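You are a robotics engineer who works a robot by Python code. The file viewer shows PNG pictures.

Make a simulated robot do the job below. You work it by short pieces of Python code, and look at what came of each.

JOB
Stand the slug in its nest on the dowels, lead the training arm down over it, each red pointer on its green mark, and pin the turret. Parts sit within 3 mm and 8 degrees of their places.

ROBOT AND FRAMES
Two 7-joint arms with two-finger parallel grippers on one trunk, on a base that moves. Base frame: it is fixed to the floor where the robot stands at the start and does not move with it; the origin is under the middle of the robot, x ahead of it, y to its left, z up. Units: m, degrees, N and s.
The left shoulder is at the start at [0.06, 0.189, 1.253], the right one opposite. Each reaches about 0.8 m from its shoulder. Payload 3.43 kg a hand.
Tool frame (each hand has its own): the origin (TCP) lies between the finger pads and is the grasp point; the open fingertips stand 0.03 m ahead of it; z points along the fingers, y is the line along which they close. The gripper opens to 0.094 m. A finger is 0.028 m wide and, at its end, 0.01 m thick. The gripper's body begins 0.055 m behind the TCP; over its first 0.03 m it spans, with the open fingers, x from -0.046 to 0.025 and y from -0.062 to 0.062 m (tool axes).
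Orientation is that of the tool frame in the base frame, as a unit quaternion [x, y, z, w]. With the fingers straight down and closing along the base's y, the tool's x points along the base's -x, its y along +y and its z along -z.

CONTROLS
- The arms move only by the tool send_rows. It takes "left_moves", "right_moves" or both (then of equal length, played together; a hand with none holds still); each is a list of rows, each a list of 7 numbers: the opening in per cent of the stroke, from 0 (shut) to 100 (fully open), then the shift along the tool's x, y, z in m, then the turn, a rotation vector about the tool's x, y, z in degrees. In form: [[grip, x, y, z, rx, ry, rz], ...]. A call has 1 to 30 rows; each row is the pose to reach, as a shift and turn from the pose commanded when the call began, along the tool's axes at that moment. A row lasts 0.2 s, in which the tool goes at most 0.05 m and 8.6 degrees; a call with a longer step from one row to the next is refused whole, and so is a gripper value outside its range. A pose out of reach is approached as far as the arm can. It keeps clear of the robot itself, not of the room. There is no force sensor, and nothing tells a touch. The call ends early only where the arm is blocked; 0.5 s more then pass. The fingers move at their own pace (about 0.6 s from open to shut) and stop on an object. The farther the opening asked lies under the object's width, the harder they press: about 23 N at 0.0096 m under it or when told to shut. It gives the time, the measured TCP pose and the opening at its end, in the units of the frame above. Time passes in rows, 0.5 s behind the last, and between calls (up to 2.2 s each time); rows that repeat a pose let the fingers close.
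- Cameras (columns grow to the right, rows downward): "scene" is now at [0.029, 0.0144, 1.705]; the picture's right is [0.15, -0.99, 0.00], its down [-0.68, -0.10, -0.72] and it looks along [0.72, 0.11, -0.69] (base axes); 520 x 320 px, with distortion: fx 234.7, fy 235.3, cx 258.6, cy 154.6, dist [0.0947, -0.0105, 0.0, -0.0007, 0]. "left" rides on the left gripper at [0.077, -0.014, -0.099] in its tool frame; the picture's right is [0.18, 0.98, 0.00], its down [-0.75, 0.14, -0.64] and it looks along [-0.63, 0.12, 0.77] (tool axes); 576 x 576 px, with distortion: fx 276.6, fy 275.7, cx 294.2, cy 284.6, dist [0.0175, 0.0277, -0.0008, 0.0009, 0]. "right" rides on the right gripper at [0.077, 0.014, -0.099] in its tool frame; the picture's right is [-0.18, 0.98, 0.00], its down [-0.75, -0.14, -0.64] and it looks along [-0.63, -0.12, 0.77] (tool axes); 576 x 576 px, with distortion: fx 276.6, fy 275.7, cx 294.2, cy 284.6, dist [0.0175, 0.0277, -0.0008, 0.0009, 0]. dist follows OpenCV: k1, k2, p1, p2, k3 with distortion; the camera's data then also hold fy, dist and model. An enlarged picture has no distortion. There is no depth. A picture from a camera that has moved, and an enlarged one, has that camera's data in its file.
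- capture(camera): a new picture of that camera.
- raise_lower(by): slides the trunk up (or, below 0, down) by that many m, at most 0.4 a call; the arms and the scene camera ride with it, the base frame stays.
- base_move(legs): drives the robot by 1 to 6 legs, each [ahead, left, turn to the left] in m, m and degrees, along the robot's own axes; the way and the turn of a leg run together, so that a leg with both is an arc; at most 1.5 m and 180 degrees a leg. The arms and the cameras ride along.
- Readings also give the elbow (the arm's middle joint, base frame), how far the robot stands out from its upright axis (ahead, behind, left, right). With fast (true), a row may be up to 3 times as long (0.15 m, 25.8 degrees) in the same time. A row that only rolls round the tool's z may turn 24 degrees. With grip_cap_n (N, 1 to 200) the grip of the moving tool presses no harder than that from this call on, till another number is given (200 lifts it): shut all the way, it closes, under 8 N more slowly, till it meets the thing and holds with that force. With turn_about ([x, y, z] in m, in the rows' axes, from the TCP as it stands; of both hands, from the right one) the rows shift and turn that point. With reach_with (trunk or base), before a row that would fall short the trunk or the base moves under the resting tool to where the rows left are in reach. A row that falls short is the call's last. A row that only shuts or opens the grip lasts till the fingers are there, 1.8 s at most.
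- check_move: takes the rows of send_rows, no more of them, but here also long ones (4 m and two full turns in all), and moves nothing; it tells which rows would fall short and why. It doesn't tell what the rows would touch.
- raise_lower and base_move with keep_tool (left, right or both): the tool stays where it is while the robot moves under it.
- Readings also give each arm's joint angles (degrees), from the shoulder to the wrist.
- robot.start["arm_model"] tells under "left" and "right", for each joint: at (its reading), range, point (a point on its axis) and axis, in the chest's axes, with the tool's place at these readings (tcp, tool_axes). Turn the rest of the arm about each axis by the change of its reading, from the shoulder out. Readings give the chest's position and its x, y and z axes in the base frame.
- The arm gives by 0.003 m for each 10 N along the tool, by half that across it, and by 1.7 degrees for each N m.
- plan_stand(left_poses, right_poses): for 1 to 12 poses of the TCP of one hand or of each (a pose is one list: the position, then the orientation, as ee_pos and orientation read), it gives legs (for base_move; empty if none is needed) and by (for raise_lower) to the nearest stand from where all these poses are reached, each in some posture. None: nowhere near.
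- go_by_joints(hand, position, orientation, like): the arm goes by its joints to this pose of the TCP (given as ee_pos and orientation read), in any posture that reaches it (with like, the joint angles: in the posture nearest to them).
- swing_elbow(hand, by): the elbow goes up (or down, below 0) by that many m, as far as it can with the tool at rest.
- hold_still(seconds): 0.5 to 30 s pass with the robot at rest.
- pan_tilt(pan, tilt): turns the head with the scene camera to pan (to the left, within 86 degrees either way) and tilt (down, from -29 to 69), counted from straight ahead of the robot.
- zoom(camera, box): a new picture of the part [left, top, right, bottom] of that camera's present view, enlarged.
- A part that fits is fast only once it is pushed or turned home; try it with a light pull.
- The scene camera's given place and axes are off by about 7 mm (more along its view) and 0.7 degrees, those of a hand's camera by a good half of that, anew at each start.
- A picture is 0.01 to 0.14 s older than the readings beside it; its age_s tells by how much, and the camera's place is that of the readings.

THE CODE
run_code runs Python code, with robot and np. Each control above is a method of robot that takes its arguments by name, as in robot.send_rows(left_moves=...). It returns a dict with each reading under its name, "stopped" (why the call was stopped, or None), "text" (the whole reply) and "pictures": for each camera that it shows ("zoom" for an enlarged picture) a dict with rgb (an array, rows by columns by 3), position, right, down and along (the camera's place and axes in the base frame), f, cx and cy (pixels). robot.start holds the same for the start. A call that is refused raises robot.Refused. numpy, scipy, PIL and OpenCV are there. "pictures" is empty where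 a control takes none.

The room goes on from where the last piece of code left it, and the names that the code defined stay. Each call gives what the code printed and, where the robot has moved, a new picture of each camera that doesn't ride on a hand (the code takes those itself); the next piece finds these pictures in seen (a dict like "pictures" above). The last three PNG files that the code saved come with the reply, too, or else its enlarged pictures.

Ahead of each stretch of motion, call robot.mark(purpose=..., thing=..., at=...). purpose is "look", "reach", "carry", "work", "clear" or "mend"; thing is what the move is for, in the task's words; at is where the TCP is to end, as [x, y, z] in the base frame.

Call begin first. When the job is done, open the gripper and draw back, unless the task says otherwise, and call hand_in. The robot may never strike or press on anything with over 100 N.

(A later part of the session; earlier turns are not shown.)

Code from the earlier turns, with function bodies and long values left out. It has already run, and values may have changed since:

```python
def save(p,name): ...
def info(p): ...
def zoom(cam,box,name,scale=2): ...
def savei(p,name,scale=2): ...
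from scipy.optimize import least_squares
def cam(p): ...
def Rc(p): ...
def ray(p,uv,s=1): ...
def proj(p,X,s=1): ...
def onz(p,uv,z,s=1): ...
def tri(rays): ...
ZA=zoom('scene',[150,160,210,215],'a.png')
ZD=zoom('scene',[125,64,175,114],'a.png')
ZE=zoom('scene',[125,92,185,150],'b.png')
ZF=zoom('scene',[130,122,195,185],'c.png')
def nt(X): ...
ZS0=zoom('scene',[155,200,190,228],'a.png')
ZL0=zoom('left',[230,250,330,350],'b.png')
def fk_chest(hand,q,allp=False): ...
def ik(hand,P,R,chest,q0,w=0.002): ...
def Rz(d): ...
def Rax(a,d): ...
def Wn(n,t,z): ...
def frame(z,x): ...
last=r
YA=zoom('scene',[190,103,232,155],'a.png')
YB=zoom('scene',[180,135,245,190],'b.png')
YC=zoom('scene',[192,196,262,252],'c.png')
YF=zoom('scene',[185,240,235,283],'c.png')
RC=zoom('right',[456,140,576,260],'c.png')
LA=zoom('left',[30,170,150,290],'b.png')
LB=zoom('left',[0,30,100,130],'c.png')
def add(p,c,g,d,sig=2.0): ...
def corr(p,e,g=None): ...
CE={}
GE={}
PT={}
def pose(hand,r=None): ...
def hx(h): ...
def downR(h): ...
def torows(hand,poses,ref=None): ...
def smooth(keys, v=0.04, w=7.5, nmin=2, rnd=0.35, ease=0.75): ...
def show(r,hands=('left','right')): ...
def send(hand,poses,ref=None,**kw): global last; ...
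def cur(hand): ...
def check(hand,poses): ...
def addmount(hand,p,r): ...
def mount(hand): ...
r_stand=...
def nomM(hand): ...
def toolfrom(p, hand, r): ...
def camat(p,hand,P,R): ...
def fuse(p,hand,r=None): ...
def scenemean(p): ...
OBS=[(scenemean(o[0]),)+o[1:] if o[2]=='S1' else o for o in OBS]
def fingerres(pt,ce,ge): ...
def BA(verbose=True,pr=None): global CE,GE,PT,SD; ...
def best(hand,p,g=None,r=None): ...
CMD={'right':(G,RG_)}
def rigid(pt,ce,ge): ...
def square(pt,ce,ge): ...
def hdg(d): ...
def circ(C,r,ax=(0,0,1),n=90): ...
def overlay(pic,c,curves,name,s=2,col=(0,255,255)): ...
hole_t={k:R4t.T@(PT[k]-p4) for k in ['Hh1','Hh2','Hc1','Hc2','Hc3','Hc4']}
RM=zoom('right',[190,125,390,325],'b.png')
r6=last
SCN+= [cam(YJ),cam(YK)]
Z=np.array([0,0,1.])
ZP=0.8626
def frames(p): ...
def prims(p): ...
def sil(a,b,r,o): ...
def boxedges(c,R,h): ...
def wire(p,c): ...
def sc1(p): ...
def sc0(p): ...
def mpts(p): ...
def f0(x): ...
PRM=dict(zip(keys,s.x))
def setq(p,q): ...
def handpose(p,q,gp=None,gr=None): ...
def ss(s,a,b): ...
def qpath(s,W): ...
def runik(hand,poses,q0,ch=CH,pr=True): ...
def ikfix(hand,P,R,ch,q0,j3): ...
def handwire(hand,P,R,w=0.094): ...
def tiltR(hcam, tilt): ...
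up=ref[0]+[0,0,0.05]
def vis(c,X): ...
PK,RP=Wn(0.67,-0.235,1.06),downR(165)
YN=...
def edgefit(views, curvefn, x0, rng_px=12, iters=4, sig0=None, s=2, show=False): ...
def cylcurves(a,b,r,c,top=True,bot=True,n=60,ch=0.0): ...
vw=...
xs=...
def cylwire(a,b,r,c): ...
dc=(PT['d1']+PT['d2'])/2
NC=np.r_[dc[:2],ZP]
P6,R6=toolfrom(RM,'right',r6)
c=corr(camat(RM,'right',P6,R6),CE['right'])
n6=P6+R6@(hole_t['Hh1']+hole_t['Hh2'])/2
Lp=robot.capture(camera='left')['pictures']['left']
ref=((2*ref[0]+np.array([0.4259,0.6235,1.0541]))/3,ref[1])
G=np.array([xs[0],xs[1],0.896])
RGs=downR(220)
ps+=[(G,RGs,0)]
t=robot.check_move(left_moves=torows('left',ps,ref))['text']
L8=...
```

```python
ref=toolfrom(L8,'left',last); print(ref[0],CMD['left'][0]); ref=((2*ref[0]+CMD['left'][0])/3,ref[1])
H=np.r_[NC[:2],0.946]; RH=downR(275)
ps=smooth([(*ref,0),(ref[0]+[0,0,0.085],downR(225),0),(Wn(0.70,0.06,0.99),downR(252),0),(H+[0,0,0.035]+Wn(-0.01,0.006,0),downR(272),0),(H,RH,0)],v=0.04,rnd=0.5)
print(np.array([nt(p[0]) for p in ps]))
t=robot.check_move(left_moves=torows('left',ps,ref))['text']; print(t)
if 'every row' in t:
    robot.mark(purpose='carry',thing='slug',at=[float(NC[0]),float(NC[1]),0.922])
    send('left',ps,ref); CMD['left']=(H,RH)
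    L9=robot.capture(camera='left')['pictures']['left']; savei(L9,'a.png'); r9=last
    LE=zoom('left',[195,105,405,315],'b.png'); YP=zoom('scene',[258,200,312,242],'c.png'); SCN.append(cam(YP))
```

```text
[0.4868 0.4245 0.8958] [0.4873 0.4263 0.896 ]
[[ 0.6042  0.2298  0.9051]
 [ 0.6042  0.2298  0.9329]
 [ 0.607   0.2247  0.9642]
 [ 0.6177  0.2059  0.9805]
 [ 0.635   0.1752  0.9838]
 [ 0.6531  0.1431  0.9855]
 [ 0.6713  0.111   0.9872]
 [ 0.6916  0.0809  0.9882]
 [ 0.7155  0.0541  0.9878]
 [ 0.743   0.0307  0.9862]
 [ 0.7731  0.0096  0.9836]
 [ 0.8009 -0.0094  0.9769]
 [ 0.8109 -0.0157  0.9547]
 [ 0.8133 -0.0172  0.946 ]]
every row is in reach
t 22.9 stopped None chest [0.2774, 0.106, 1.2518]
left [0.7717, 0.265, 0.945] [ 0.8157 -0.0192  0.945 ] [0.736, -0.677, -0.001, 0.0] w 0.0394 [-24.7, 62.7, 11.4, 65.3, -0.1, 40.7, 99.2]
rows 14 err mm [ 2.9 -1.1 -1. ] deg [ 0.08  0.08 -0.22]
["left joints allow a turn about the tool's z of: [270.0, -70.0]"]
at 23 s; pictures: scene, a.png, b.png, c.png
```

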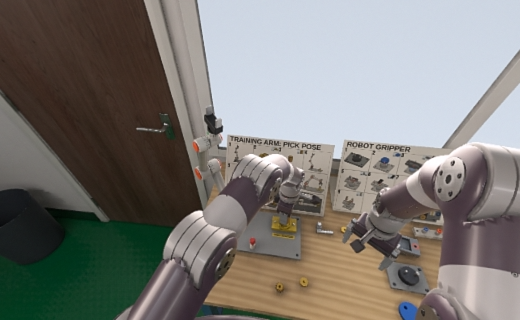

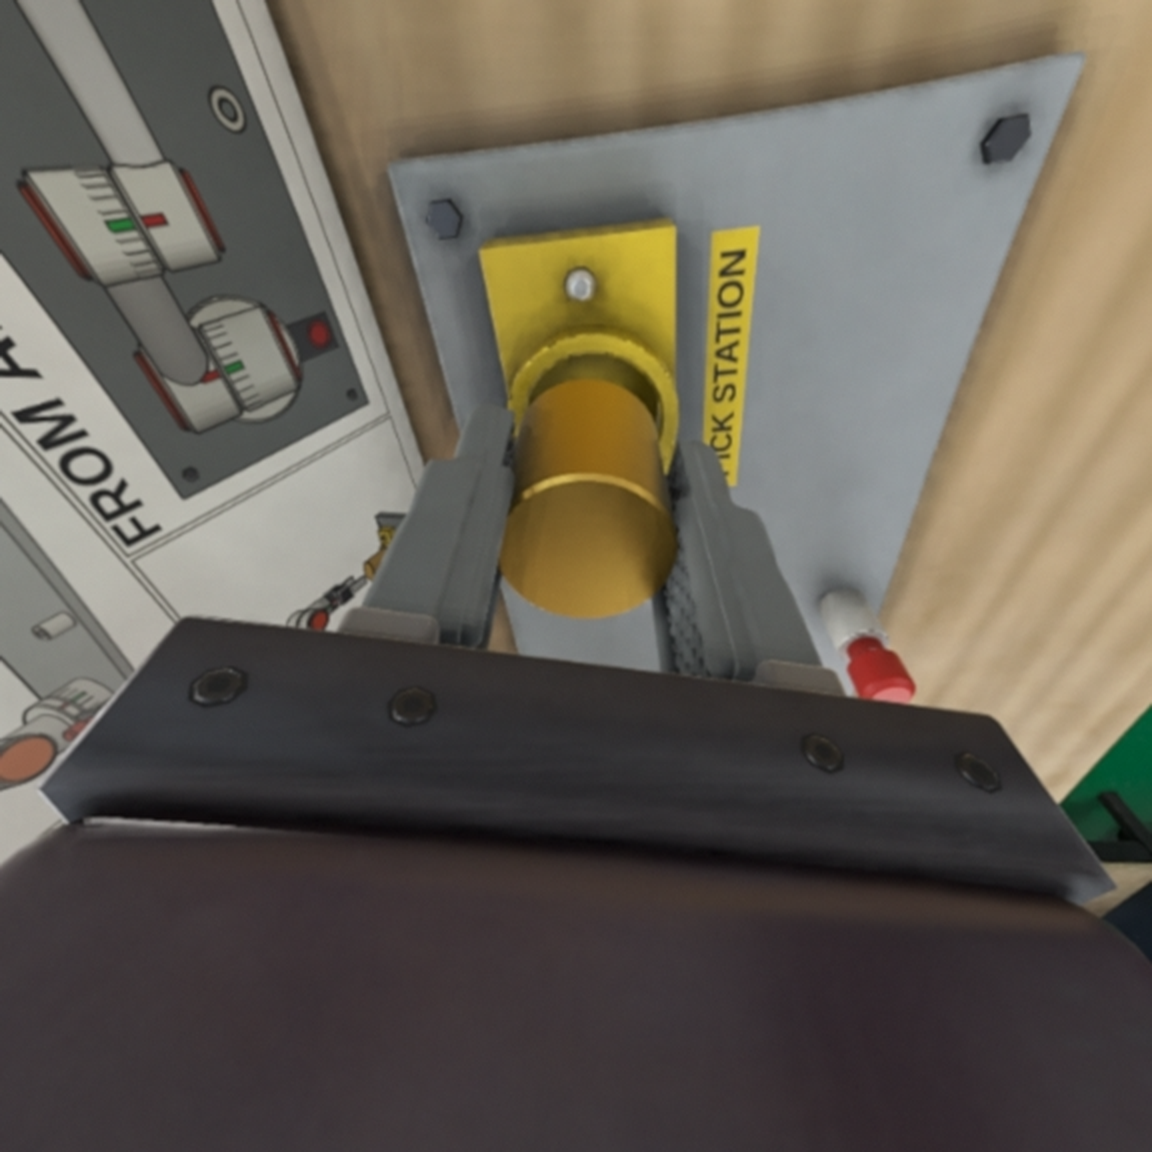

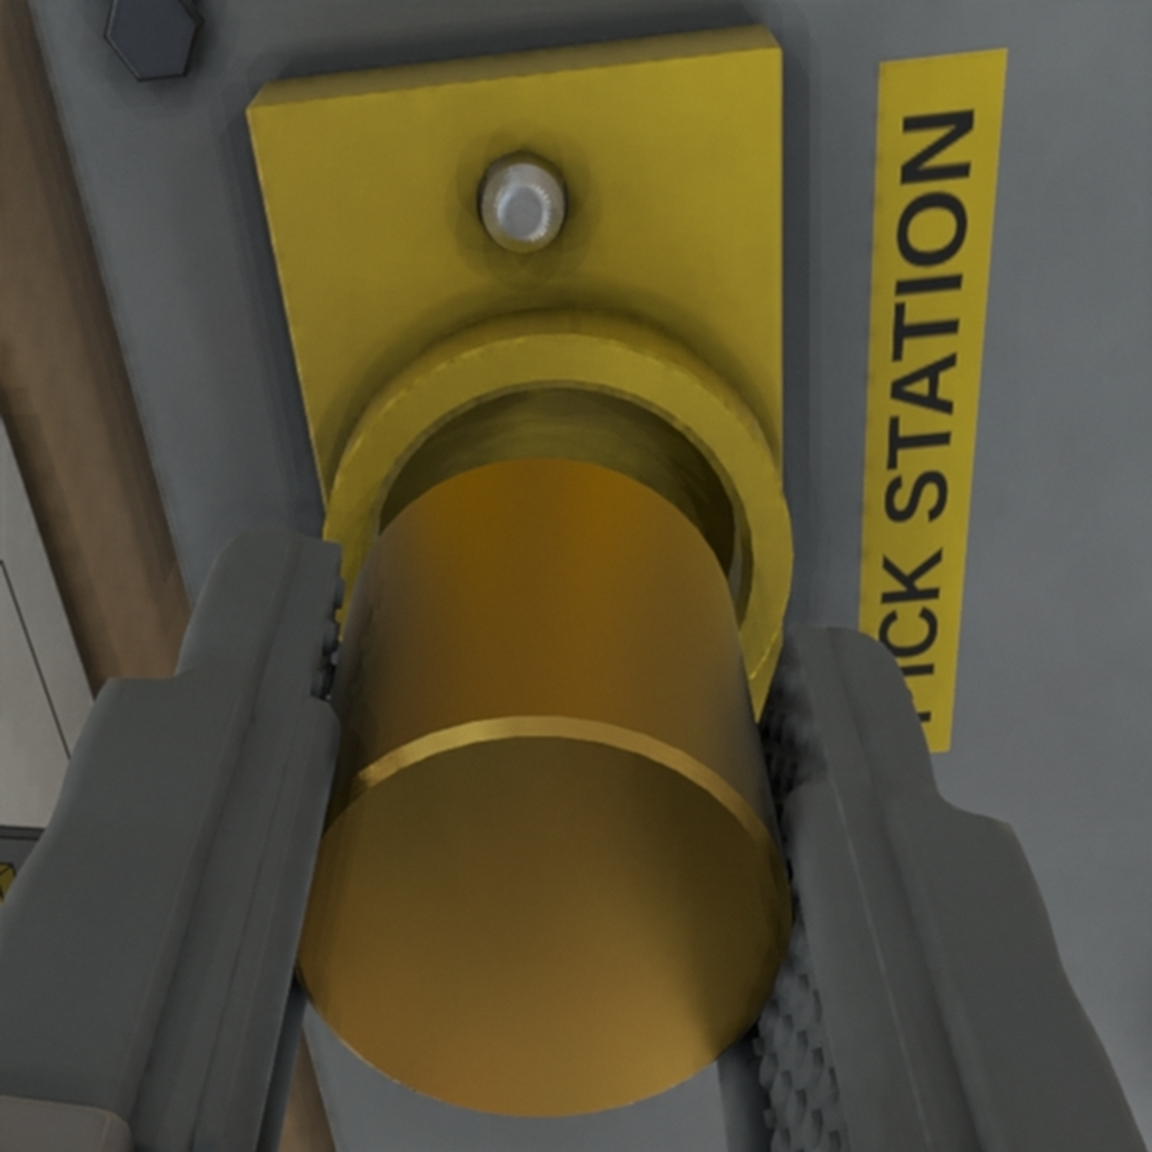

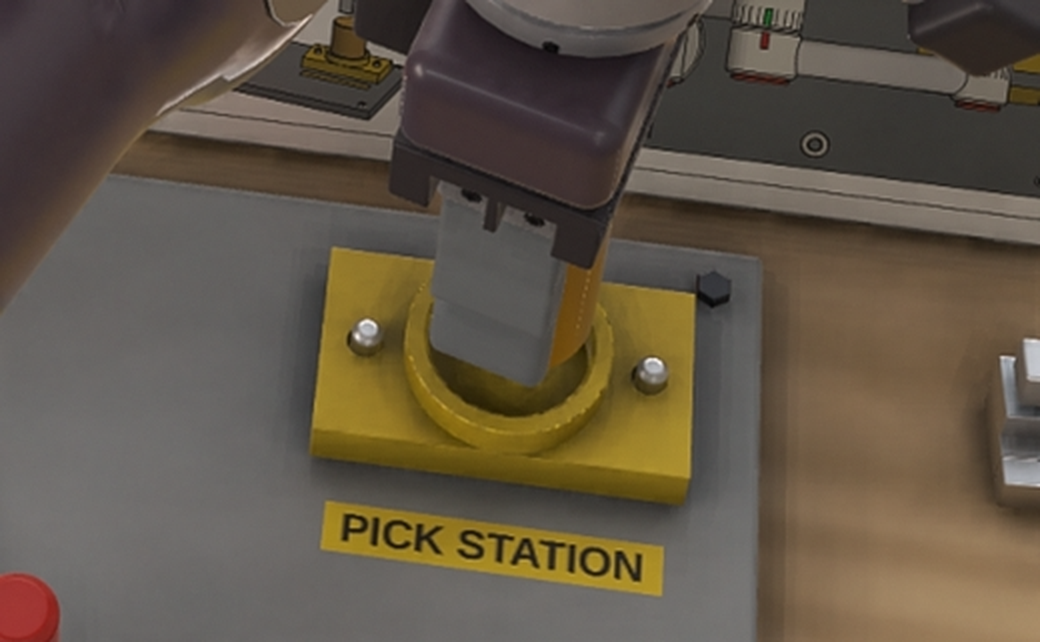

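```python
LF=zoom('left',[455,20,555,120],'a.png'); LG=zoom('left',[175,60,275,160],'b.png')
add(fuse(LE,'left'),'left','L9',dict(d2=(521,211),lTR=(879,62),lBR=(1008,47),lBL=(948,751)))
add(fuse(L9,'left'),'left','L9',dict(bFR=(1005,139),bBR=(441,219)),1.0)
add(fuse(L9,'left'),'left','L9',dict(pin0=(889,691)),2.0)
BA(pr=['F','d1','d2','lTL','bFL','bFR','slug0','pin0','post'])
cE=corr(fuse(LE,'left'),CE['left'],GE['L9']); P9,R9=best('left',L9,'L9'); print(P9)
def slugc(x,c):
    top=P9+R9@np.array([x[0],x[1],x[2]]); ax=R9@np.array([x[3],x[4],1]); ax/=np.linalg.norm(ax)
    X,T,K=cylcurves(top+ax*0.05,top,0.02,c,ch=0.001); return X,T,K
x=edgefit([(LE,cE)],slugc,[0,0,-0.004,0,0],rng_px=8,sig0=[.002,.0005,.002,.01,.002]); print(x)
top=P9+R9@x[:3]; ax=R9@np.r_[x[3:5],1]; foot=top+ax*0.05; print('foot',foot,'ax',ax)
dc=(PT['d1']+PT['d2'])/2
def ringc(x,c):
    C_=np.array(x[:3]); X=circ(C_,0.0258,n=120); T=np.cross(Z,X-C_); uv=proj(c,X,2); return X,T,(uv[:,1]<680)&((uv[:,1]<530)|(uv[:,0]>600))
zn=PT['lTL'][2]-0.0006
xr=edgefit([(LE,cE)],ringc,[dc[0],dc[1],zn+0.024],rng_px=5,sig0=[.002,.002,.0002]); print(xr,dc)
print('shift',(xr-foot)*1000)
overlay(LE,cE,cylwire(top,foot,0.02,cE)+[circ(xr,0.0258),circ(xr,0.0215)],'c.png')
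```

```text
cost 34.857698624385506 189
scene [-2.2 -0.4 -6.5] [-0.2   0.25 -0.65] +- [2.1 1.9 1.5] [0.12 0.12 0.08]
left [-0.1  2.7  4.8] [-0.03  0.01  0.07] +- [0.4 0.6 0.8] [0.14 0.13 0.09]
right [ 0.5 -0.2  3.1] [-0.    0.24  0.51] +- [0.2 0.5 0.8] [0.1  0.07 0.07]
{'L0': [0.07, -0.03, -0.01, -0.01, 0.0, -0.0], 'L1': [0.06, -0.02, 0.05, -0.0, -0.0, 0.0], 'L9': [-0.59, 0.22, 0.28, 0.0, 0.03, -0.01], 'R0': [0.04, 0.06, 0.12, 0.01, -0.02, 0.02], 'R1': [-0.3, -0.05, -0.29, -0.01, 0.01, -0.03], 'R2': [0.16, -0.42, -0.09, -0.01, -0.0, 0.01], 'R4': [0.58, 0.27, -0.1, 0.02, -0.02, 0.02], 'S0': [0.12, -0.01, -0.08, -0.01, -0.01, 0.0], 'S1': [-0.14, 0.0, 0.2, -0.0, -0.0, 0.01], 'S2': [-0.02, -0.03, -0.07, 0.0, 0.01, -0.01]}
F [0.0137 0.0007 0.0298] [ 0.0131 -0.0041  0.0298] [0.1 0.2 0.7]
d1 [0.7565 0.2993 0.8813] [0.8134 0.0183 0.8813] [0.4 0.3 1. ]
d2 [0.7823 0.232  0.8813] [ 0.8142 -0.0538  0.8813] [0.4 0.3 1. ]
lTL [0.7195 0.2915 0.8621] [0.7759 0.0238 0.8621] [0.4 0.3 0.9]
bFL [0.5645 0.4997 0.8642] [0.7028 0.2728 0.8642] [0.6 0.5 0.9]
bFR [0.6875 0.178  0.8642] [ 0.7065 -0.0716  0.8642] [0.4 0.3 0.9]
slug0 [0.4877 0.4261 0.8977] [0.6053 0.2305 0.8977] [0.9 0.5 1.4]
pin0 [0.6351 0.3313 0.9131] [0.7106 0.0904 0.9131] [0.5 0.5 1.1]
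post [0.5909 0.4537 0.8922] [0.7116 0.2206 0.8922] [0.7 0.6 1.2]
[('R0', 'd1', [3.7, 0.4]), ('L9', 'pin0', [-0.1, 5.2])]
[0.7711 0.2658 0.946 ]
n 93 med 0.17
[-0.0013 -0.0001 -0.0036  0.0029  0.0001]
foot [0.7709 0.267  0.8996] ax [-0.0037 -0.0004 -1.    ]
n 68 med 0.26
[0.7695 0.2654 0.887 ] [0.7694 0.2657 0.8813]
shift [ -1.3356  -1.6776 -12.6022]
at 23 s; pictures: a.png, b.png, c.png
```

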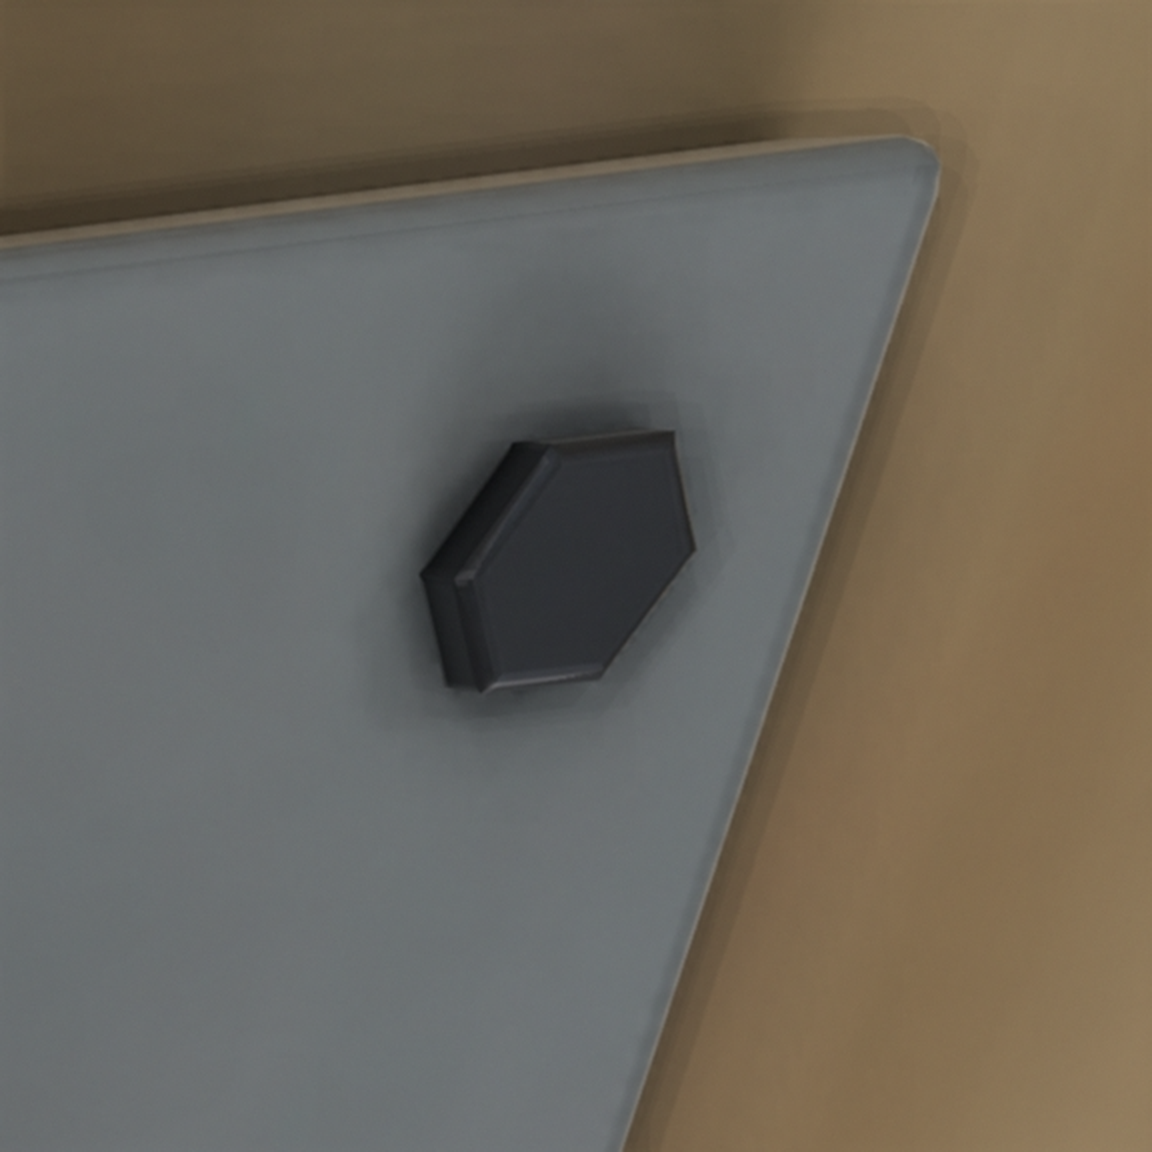

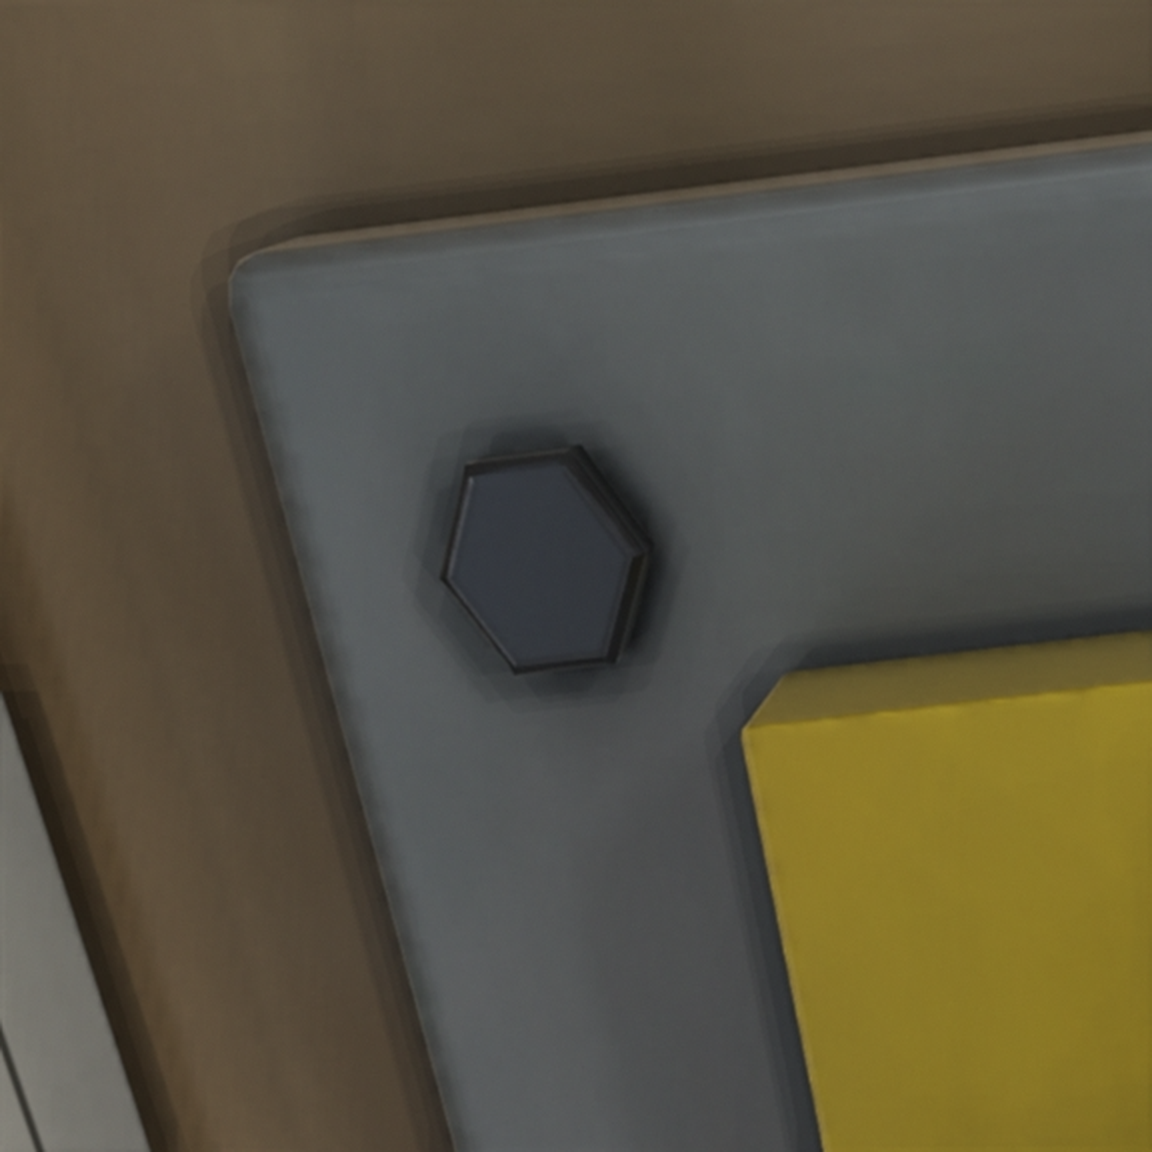

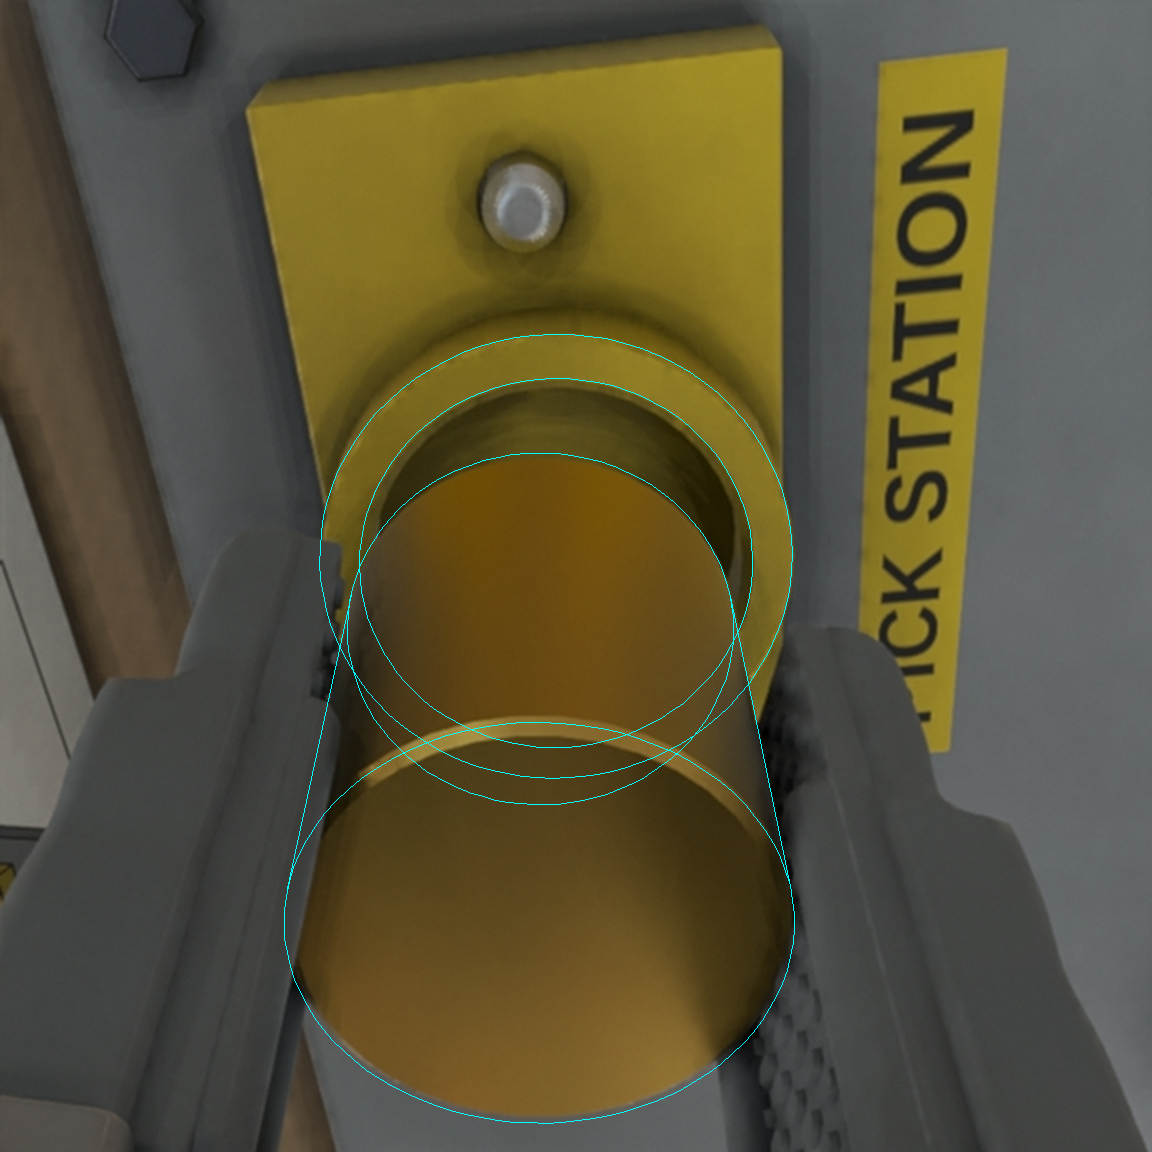

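```python
ref=(P9,R9); c=np.array([-0.0014,-0.0015,0])
ps=[(P9+c+[0,0,-dz],R9,0) for dz in (0.003,0.009,0.015,0.0205,0.0245)]
send('left',ps,ref); CMD['left']=ps[-1][:2]
LH=zoom('left',[195,125,405,335],'b.png'); YQ=zoom('scene',[258,200,312,242],'c.png'); r10=last; SCN.append(cam(YQ))
print(toolfrom(LH,'left',last)[0],CMD['left'][0])
```

```text
t 24.4 stopped None chest [0.2779, 0.1061, 1.2518]
left [0.7682, 0.2647, 0.9227] [ 0.8123 -0.0183  0.9227] [0.736, -0.677, -0.001, 0.0] w 0.0394 [-25.0, 65.5, 12.1, 63.8, -0.2, 38.5, 99.5]
rows 5 err mm [-1.5  0.4  1.2] deg [-0.07 -0.14 -0.02]
["left joints allow a turn about the tool's z of: [270.0, -70.0]"]
[0.7679 0.2644 0.9216] [0.7697 0.2643 0.9215]
at 24 s; pictures: scene, b.png, c.png
```

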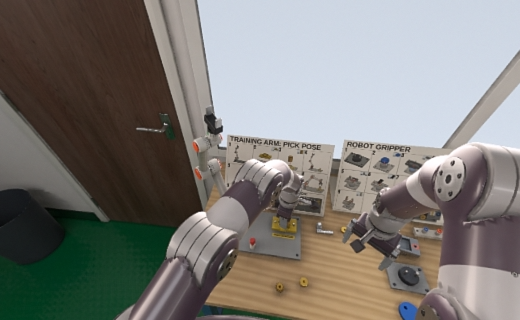

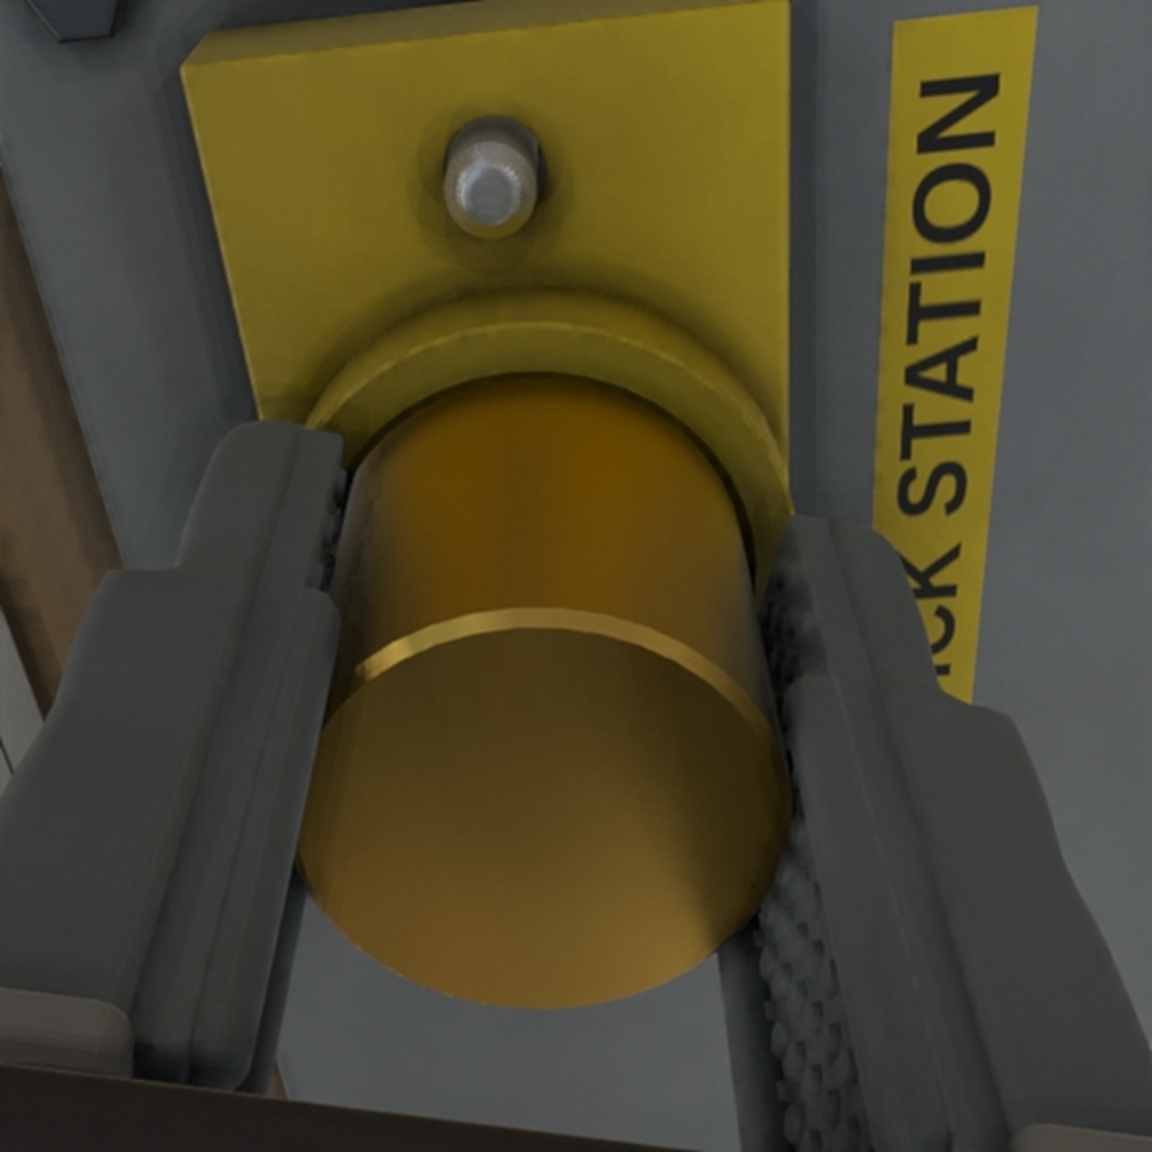

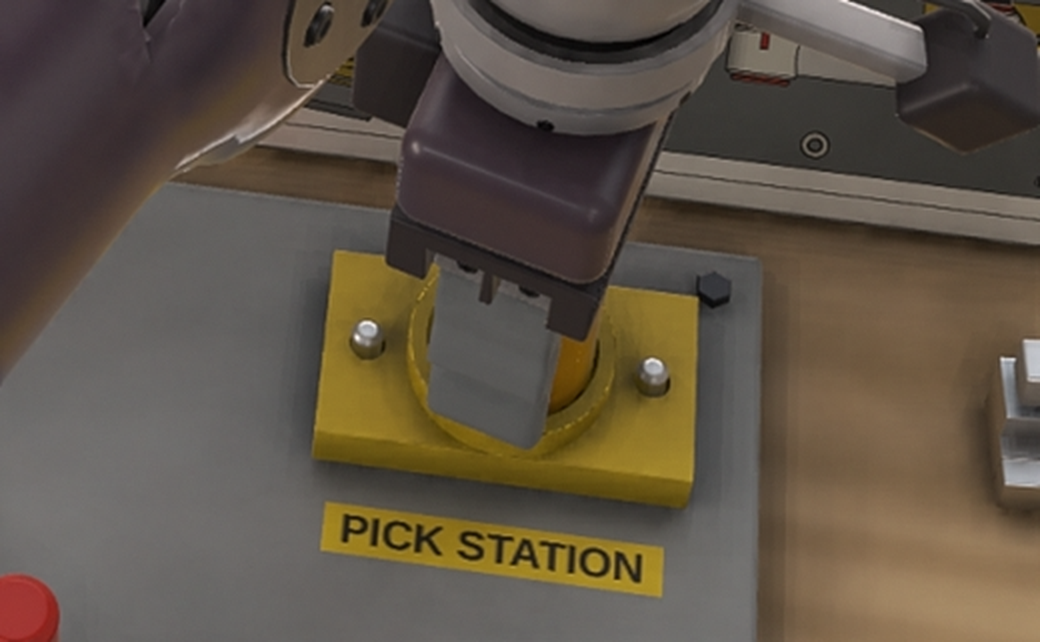

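```python
ZP=0.8618; UH=hdg(PT['bFR']-PT['bFL']); U=hx(UH); V=hx(UH+90); print(UH)
CAM={id(p):sc0(p) for p in(ZA,ZD,ZE,ZF)}; CAM.update({id(p):corr(camat(p,'left',np.zeros(3),np.eye(3)),CE['scene']) for p in()})
S1cam=[o[0] for o in OBS if o[2]=='S1'][0]
def sc1(p):
    q=cam(p); 
    for k in('position','right','down','along'): q[k]=S1cam[k]
    return corr(q,CE['scene'],GE['S1'])
CAM.update({id(p):sc1(p) for p in(YA,YB,YC)})
CAM[id(LA)]=corr(fuse(LA,'left',r_stand),CE['left'],GE['L1']); CAM[id(RC)]=corr(fuse(RC,'right',r_stand),CE['right'],GE['R1'])
PRM.update(dict(rB=0.042,rS=0.028,s0=-0.028,s1=0.022,s2=0.058,rcS=0.0235,cS0=-0.033,cS2=0.063,a1=0.039,r1=0.0155,rE=0.023,e0=-0.018,e1=0.019,e2=0.058,rcE=0.019,cE0=-0.022,cE2=0.062,a2=0.0,r2=0.0125,rW=0.0205,w0=-0.018,w1=0.018,w2=0.054,rcW=0.0165,cW0=-0.022,cW2=0.058,rR=0.016))
def prims(p):
    F=frames(p);A=F['A'];S,E,W,T=F['S'],F['E'],F['W'],F['T'];z4=F['R4'][:,2]
    cy=[('base',F['C'],F['C']+Z*p['hD'],p['rB']),
        ('S',S+A*p['s0'],S+A*p['s1'],p['rS']),('S2',S+A*p['s1'],S+A*p['s2'],p['rS2']),('cS',S+A*p['cS0'],S+A*p['s0'],p['rcS']),('L1',S+A*p['a1'],E+A*p['a1'],p['r1']),
        ('E',E+A*p['e0'],E+A*p['e1'],p['rE']),('E2',E+A*p['e1'],E+A*p['e2'],p['rE2']),('cE',E+A*p['cE0'],E+A*p['e0'],p['rcE']),('L2',E+A*p['a2'],W+A*p['a2'],p['r2']),
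        ('W',W+A*p['w0'],W+A*p['w1'],p['rW']),('W2',W+A*p['w1'],W+A*p['w2'],p['rW2']),('cW',W+A*p['cW0'],W+A*p['w0'],p['rcW']),('R',T,T+z4*p['k1'],p['rR'])]
    bx=[('blk',T+z4*(p['k1']+p['k2'])/2,F['R5'],np.array([p['bl'],p['bt'],(p['k2']-p['k1'])/2]))]
    for s in(1,-1): bx.append(('fin%d'%s,T+z4*(p['k2']+p['k3'])/2+F['R5'][:,0]*s*(p['fo']+p['fi'])/2,F['R5'],np.array([(p['fo']-p['fi'])/2,p['fw'],(p['k3']-p['k2'])/2])))
    return cy,bx
PRM.update(rS2=0.027,rE2=0.023,rW2=0.0195)
def sdist(X,p,skip=None,pr=None):
    cy,bx=pr or prims(p); D={}
    for n,a,b,r in cy:
        if n==skip: continue
        L=np.linalg.norm(b-a); d=(b-a)/L; w=X-(a+b)/2; h=w@d; q=np.stack([np.linalg.norm(w-h[...,None]*d,axis=-1)-r,np.abs(h)-L/2],-1)
        D[n]=np.linalg.norm(np.maximum(q,0),axis=-1)+np.minimum(q.max(-1),0)
    for n,c,R,h in bx:
        if n==skip: continue
        q=np.abs((X-c)@R)-h; D[n]=np.linalg.norm(np.maximum(q,0),axis=-1)+np.minimum(q.max(-1),0)
    return D
def armedges(p,c,vis=False):
    o=np.array(c['position']); cy,bx=prims(p); X=[];T=[];K=[];N=[]
    for n,a,b,r in cy:
        if n in('cS','cE','cW'):
            x,t,k=cylcurves(a,b,r,c,top=False,n=36,ch=0.0012); x,t,k=x[:36],t[:36],k[:36]
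            k=k&(np.einsum('ij,ij->i',o-x,x-a)<0)
        else:
            m=24 if n in('L1','L2') else 10; tt=np.linspace(0.15,0.85,m); ss_=sil(a,b,r,o); d=(b-a)/np.linalg.norm(b-a)
            x=np.vstack([u+np.outer(tt,v-u) for u,v in ss_]); t=np.tile(d,(2*m,1)); k=np.ones(2*m,bool)
        X.append(x);T.append(t);K.append(k);N+=[n]*len(x)
    for n,c0,R,h in bx:
        for u,v,n1,n2 in boxedges(c0,R,h):
            L=np.linalg.norm(v-u); m=8 if n=='blk' else 3; tt=np.linspace(0.2,0.8,m); x=u+np.outer(tt,v-u)-(n1+n2)*(0.0004 if n=='blk' else 0.0002)
            X.append(x);T.append(np.tile((v-u)/L,(m,1)));K.append(np.full(m,((o-u)@n1>0)!=((o-u)@n2>0)));N+=[n]*m
    X=np.vstack(X);T=np.vstack(T);K=np.concatenate(K);N=np.array(N)
    if vis:
        d=o-X; d/=np.linalg.norm(d,axis=1)[:,None]; S_=X[:,None,:]+np.arange(0,0.25,0.003)[None,:,None]*d[:,None,:]
        for n,D in sdist(S_,p).items():
            own=(N==n)|((N=='S')&(n=='S2'))|((N=='S2')&(n=='S'))|((N=='E')&(n=='E2'))|((N=='E2')&(n=='E'))|((N=='W')&(n=='W2'))|((N=='W2')&(n=='W'))
            K&=own|(D.min(1)>0.0005)
    return X,T,K
def armfit(views,p0,keys,sig,rng_px=8,iters=4,extra=None,ptres=False):
    from scipy.ndimage import gaussian_filter, map_coordinates
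    ims=[gaussian_filter(np.asarray(v[0]['rgb']).astype(float),(0.8,0.8,0)) for v in views]; x=np.array([p0[k] for k in keys]); xi=x.copy()
    def P_(x): p=dict(p0); p.update(zip(keys,x)); return p
    for it in range(iters):
        R_=max(2.5,rng_px/(1.6**it)); data=[]
        for v,im in zip(views,ims):
            c=v[1]; X,T,ok=armedges(v[2](P_(x)) if len(v)>2 and v[2] else P_(x),c,True); Xc=(X-c['position'])@Rc(c); ok&=Xc[:,2]>0.03
            uv=proj(c,X); t=proj(c,X+T*1e-4)-uv; t/=np.linalg.norm(t,axis=1)[:,None]+1e-12; n=np.c_[-t[:,1],t[:,0]]
            if len(v)>3: ok&=v[3](uv*2)
            ds=np.arange(-R_,R_+.01,0.25); pp=uv[:,None,:]+ds[None,:,None]*n[:,None,:]
            ok=ok&(pp[...,0].min(1)>2)&(pp[...,1].min(1)>2)&(pp[...,0].max(1)<im.shape[1]-3)&(pp[...,1].max(1)<im.shape[0]-3)
            prof=np.stack([map_coordinates(im[...,k],[pp[...,1],pp[...,0]],order=1) for k in range(3)],-1)
            g=np.linalg.norm(np.gradient(prof,0.25,axis=1),axis=-1); j=(g*np.exp(-0.5*(ds/R_)**2)).argmax(1); ok=ok&(g[np.arange(len(j)),j]>4)&(j>0)&(j<len(ds)-1)
            data.append((v,uv+ds[j][:,None]*n,n,ok))
        def f(x):
            p=P_(x); r=[np.einsum('ij,ij->i',proj(v[1],armedges(v[2](p) if len(v)>2 and v[2] else p,v[1])[0][ok])-m[ok],n[ok]) for v,m,n,ok in data if ok.any()]
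            r=np.concatenate(r); r=np.sign(r)*np.sqrt(np.log1p((r/0.7)**2))*0.7
            return np.r_[r,(x-xi)/np.array(sig),extra(p) if extra else []]
        so=least_squares(f,x,x_scale='jac',max_nfev=15); x=so.x
    J=so.jac; sc=np.linalg.norm(J,axis=0); sd=np.sqrt(np.diag(np.linalg.pinv((J/sc).T@(J/sc))))/sc
    print('n',[int(d[3].sum()) for d in data],'med',np.median(np.abs(so.fun)).round(2))
    print({k:'%.4f+-%.4f'%(a,b) if k[0]!='q' else '%.2f+-%.2f'%(a,b) for k,a,b in zip(keys,x,sd)}); return P_(x)
def ex0(p):
    F=frames(p); rl=(F['C']-PT['post'])@V
    return [(F['C']-PT['post'])@U/0.0002]+list((F['C']-F['A']*rl-PT['lug0'])[:2]/0.0003)+[(((PT['d1']+PT['d2'])/2-F['C'])@V-p['a3'])/0.0002]
PRM['cx']+=0.0007
keys=[k for k in PRM if k not in('hB','hD','k0','s1','e1','w1','s2','e2','w2','cS2','cE2','cW2','s0','e0','w0')]
VW0=[(p,CAM[id(p)]) for p in(ZA,ZD,ZE,ZF,YA,YB,YC,RC)]
PRM=armfit(VW0,PRM,keys,[2 if k[0]=='q' else 0.003 for k in keys],rng_px=9,iters=5,extra=ex0)
for p,n in((YA,'a'),(YB,'b'),(ZF,'c')): overlay(p,CAM[id(p)],wire(PRM,CAM[id(p)]),n+'.png')
```

```text
-69.07490697541239
n [61, 120, 167, 166, 122, 150, 71, 20] med 0.24
{'cx': '0.6508+-0.0002', 'cy': '0.4768+-0.0001', 'q1': '-44.59+-0.15', 'hs': '0.0927+-0.0002', 'q2': '-29.53+-0.22', 'L1': '0.1703+-0.0002', 'q3': '44.84+-0.32', 'L2': '0.1603+-0.0006', 'q4': '-0.40+-0.28', 'q5': '-0.71+-0.34', 'rB': '0.0414+-0.0001', 'rS': '0.0299+-0.0001', 'rcS': '0.0240+-0.0003', 'cS0': '-0.0366+-0.0002', 'a1': '0.0376+-0.0002', 'r1': '0.0159+-0.0001', 'rE': '0.0248+-0.0001', 'rcE': '0.0196+-0.0003', 'cE0': '-0.0241+-0.0003', 'a2': '-0.0012+-0.0002', 'r2': '0.0134+-0.0001', 'rW': '0.0200+-0.0001', 'rcW': '0.0144+-0.0002', 'cW0': '-0.0245+-0.0002', 'a3': '0.0353+-0.0002', 'rR': '0.0164+-0.0001', 'k1': '0.0577+-0.0004',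 'k2': '0.0816+-0.0005', 'bl': '0.0289+-0.0002', 'bt': '0.0128+-0.0001', 'fo': '0.0282+-0.0003', 'fi': '0.0223+-0.0003', 'fw': '0.0079+-0.0002', 'k3': '0.1120+-0.0004', 'rS2': '0.0307+-0.0002', 'rE2': '0.0247+-0.0002', 'rW2': '0.0200+-0.0001'}
at 24 s; pictures: a.png, b.png, c.png
```

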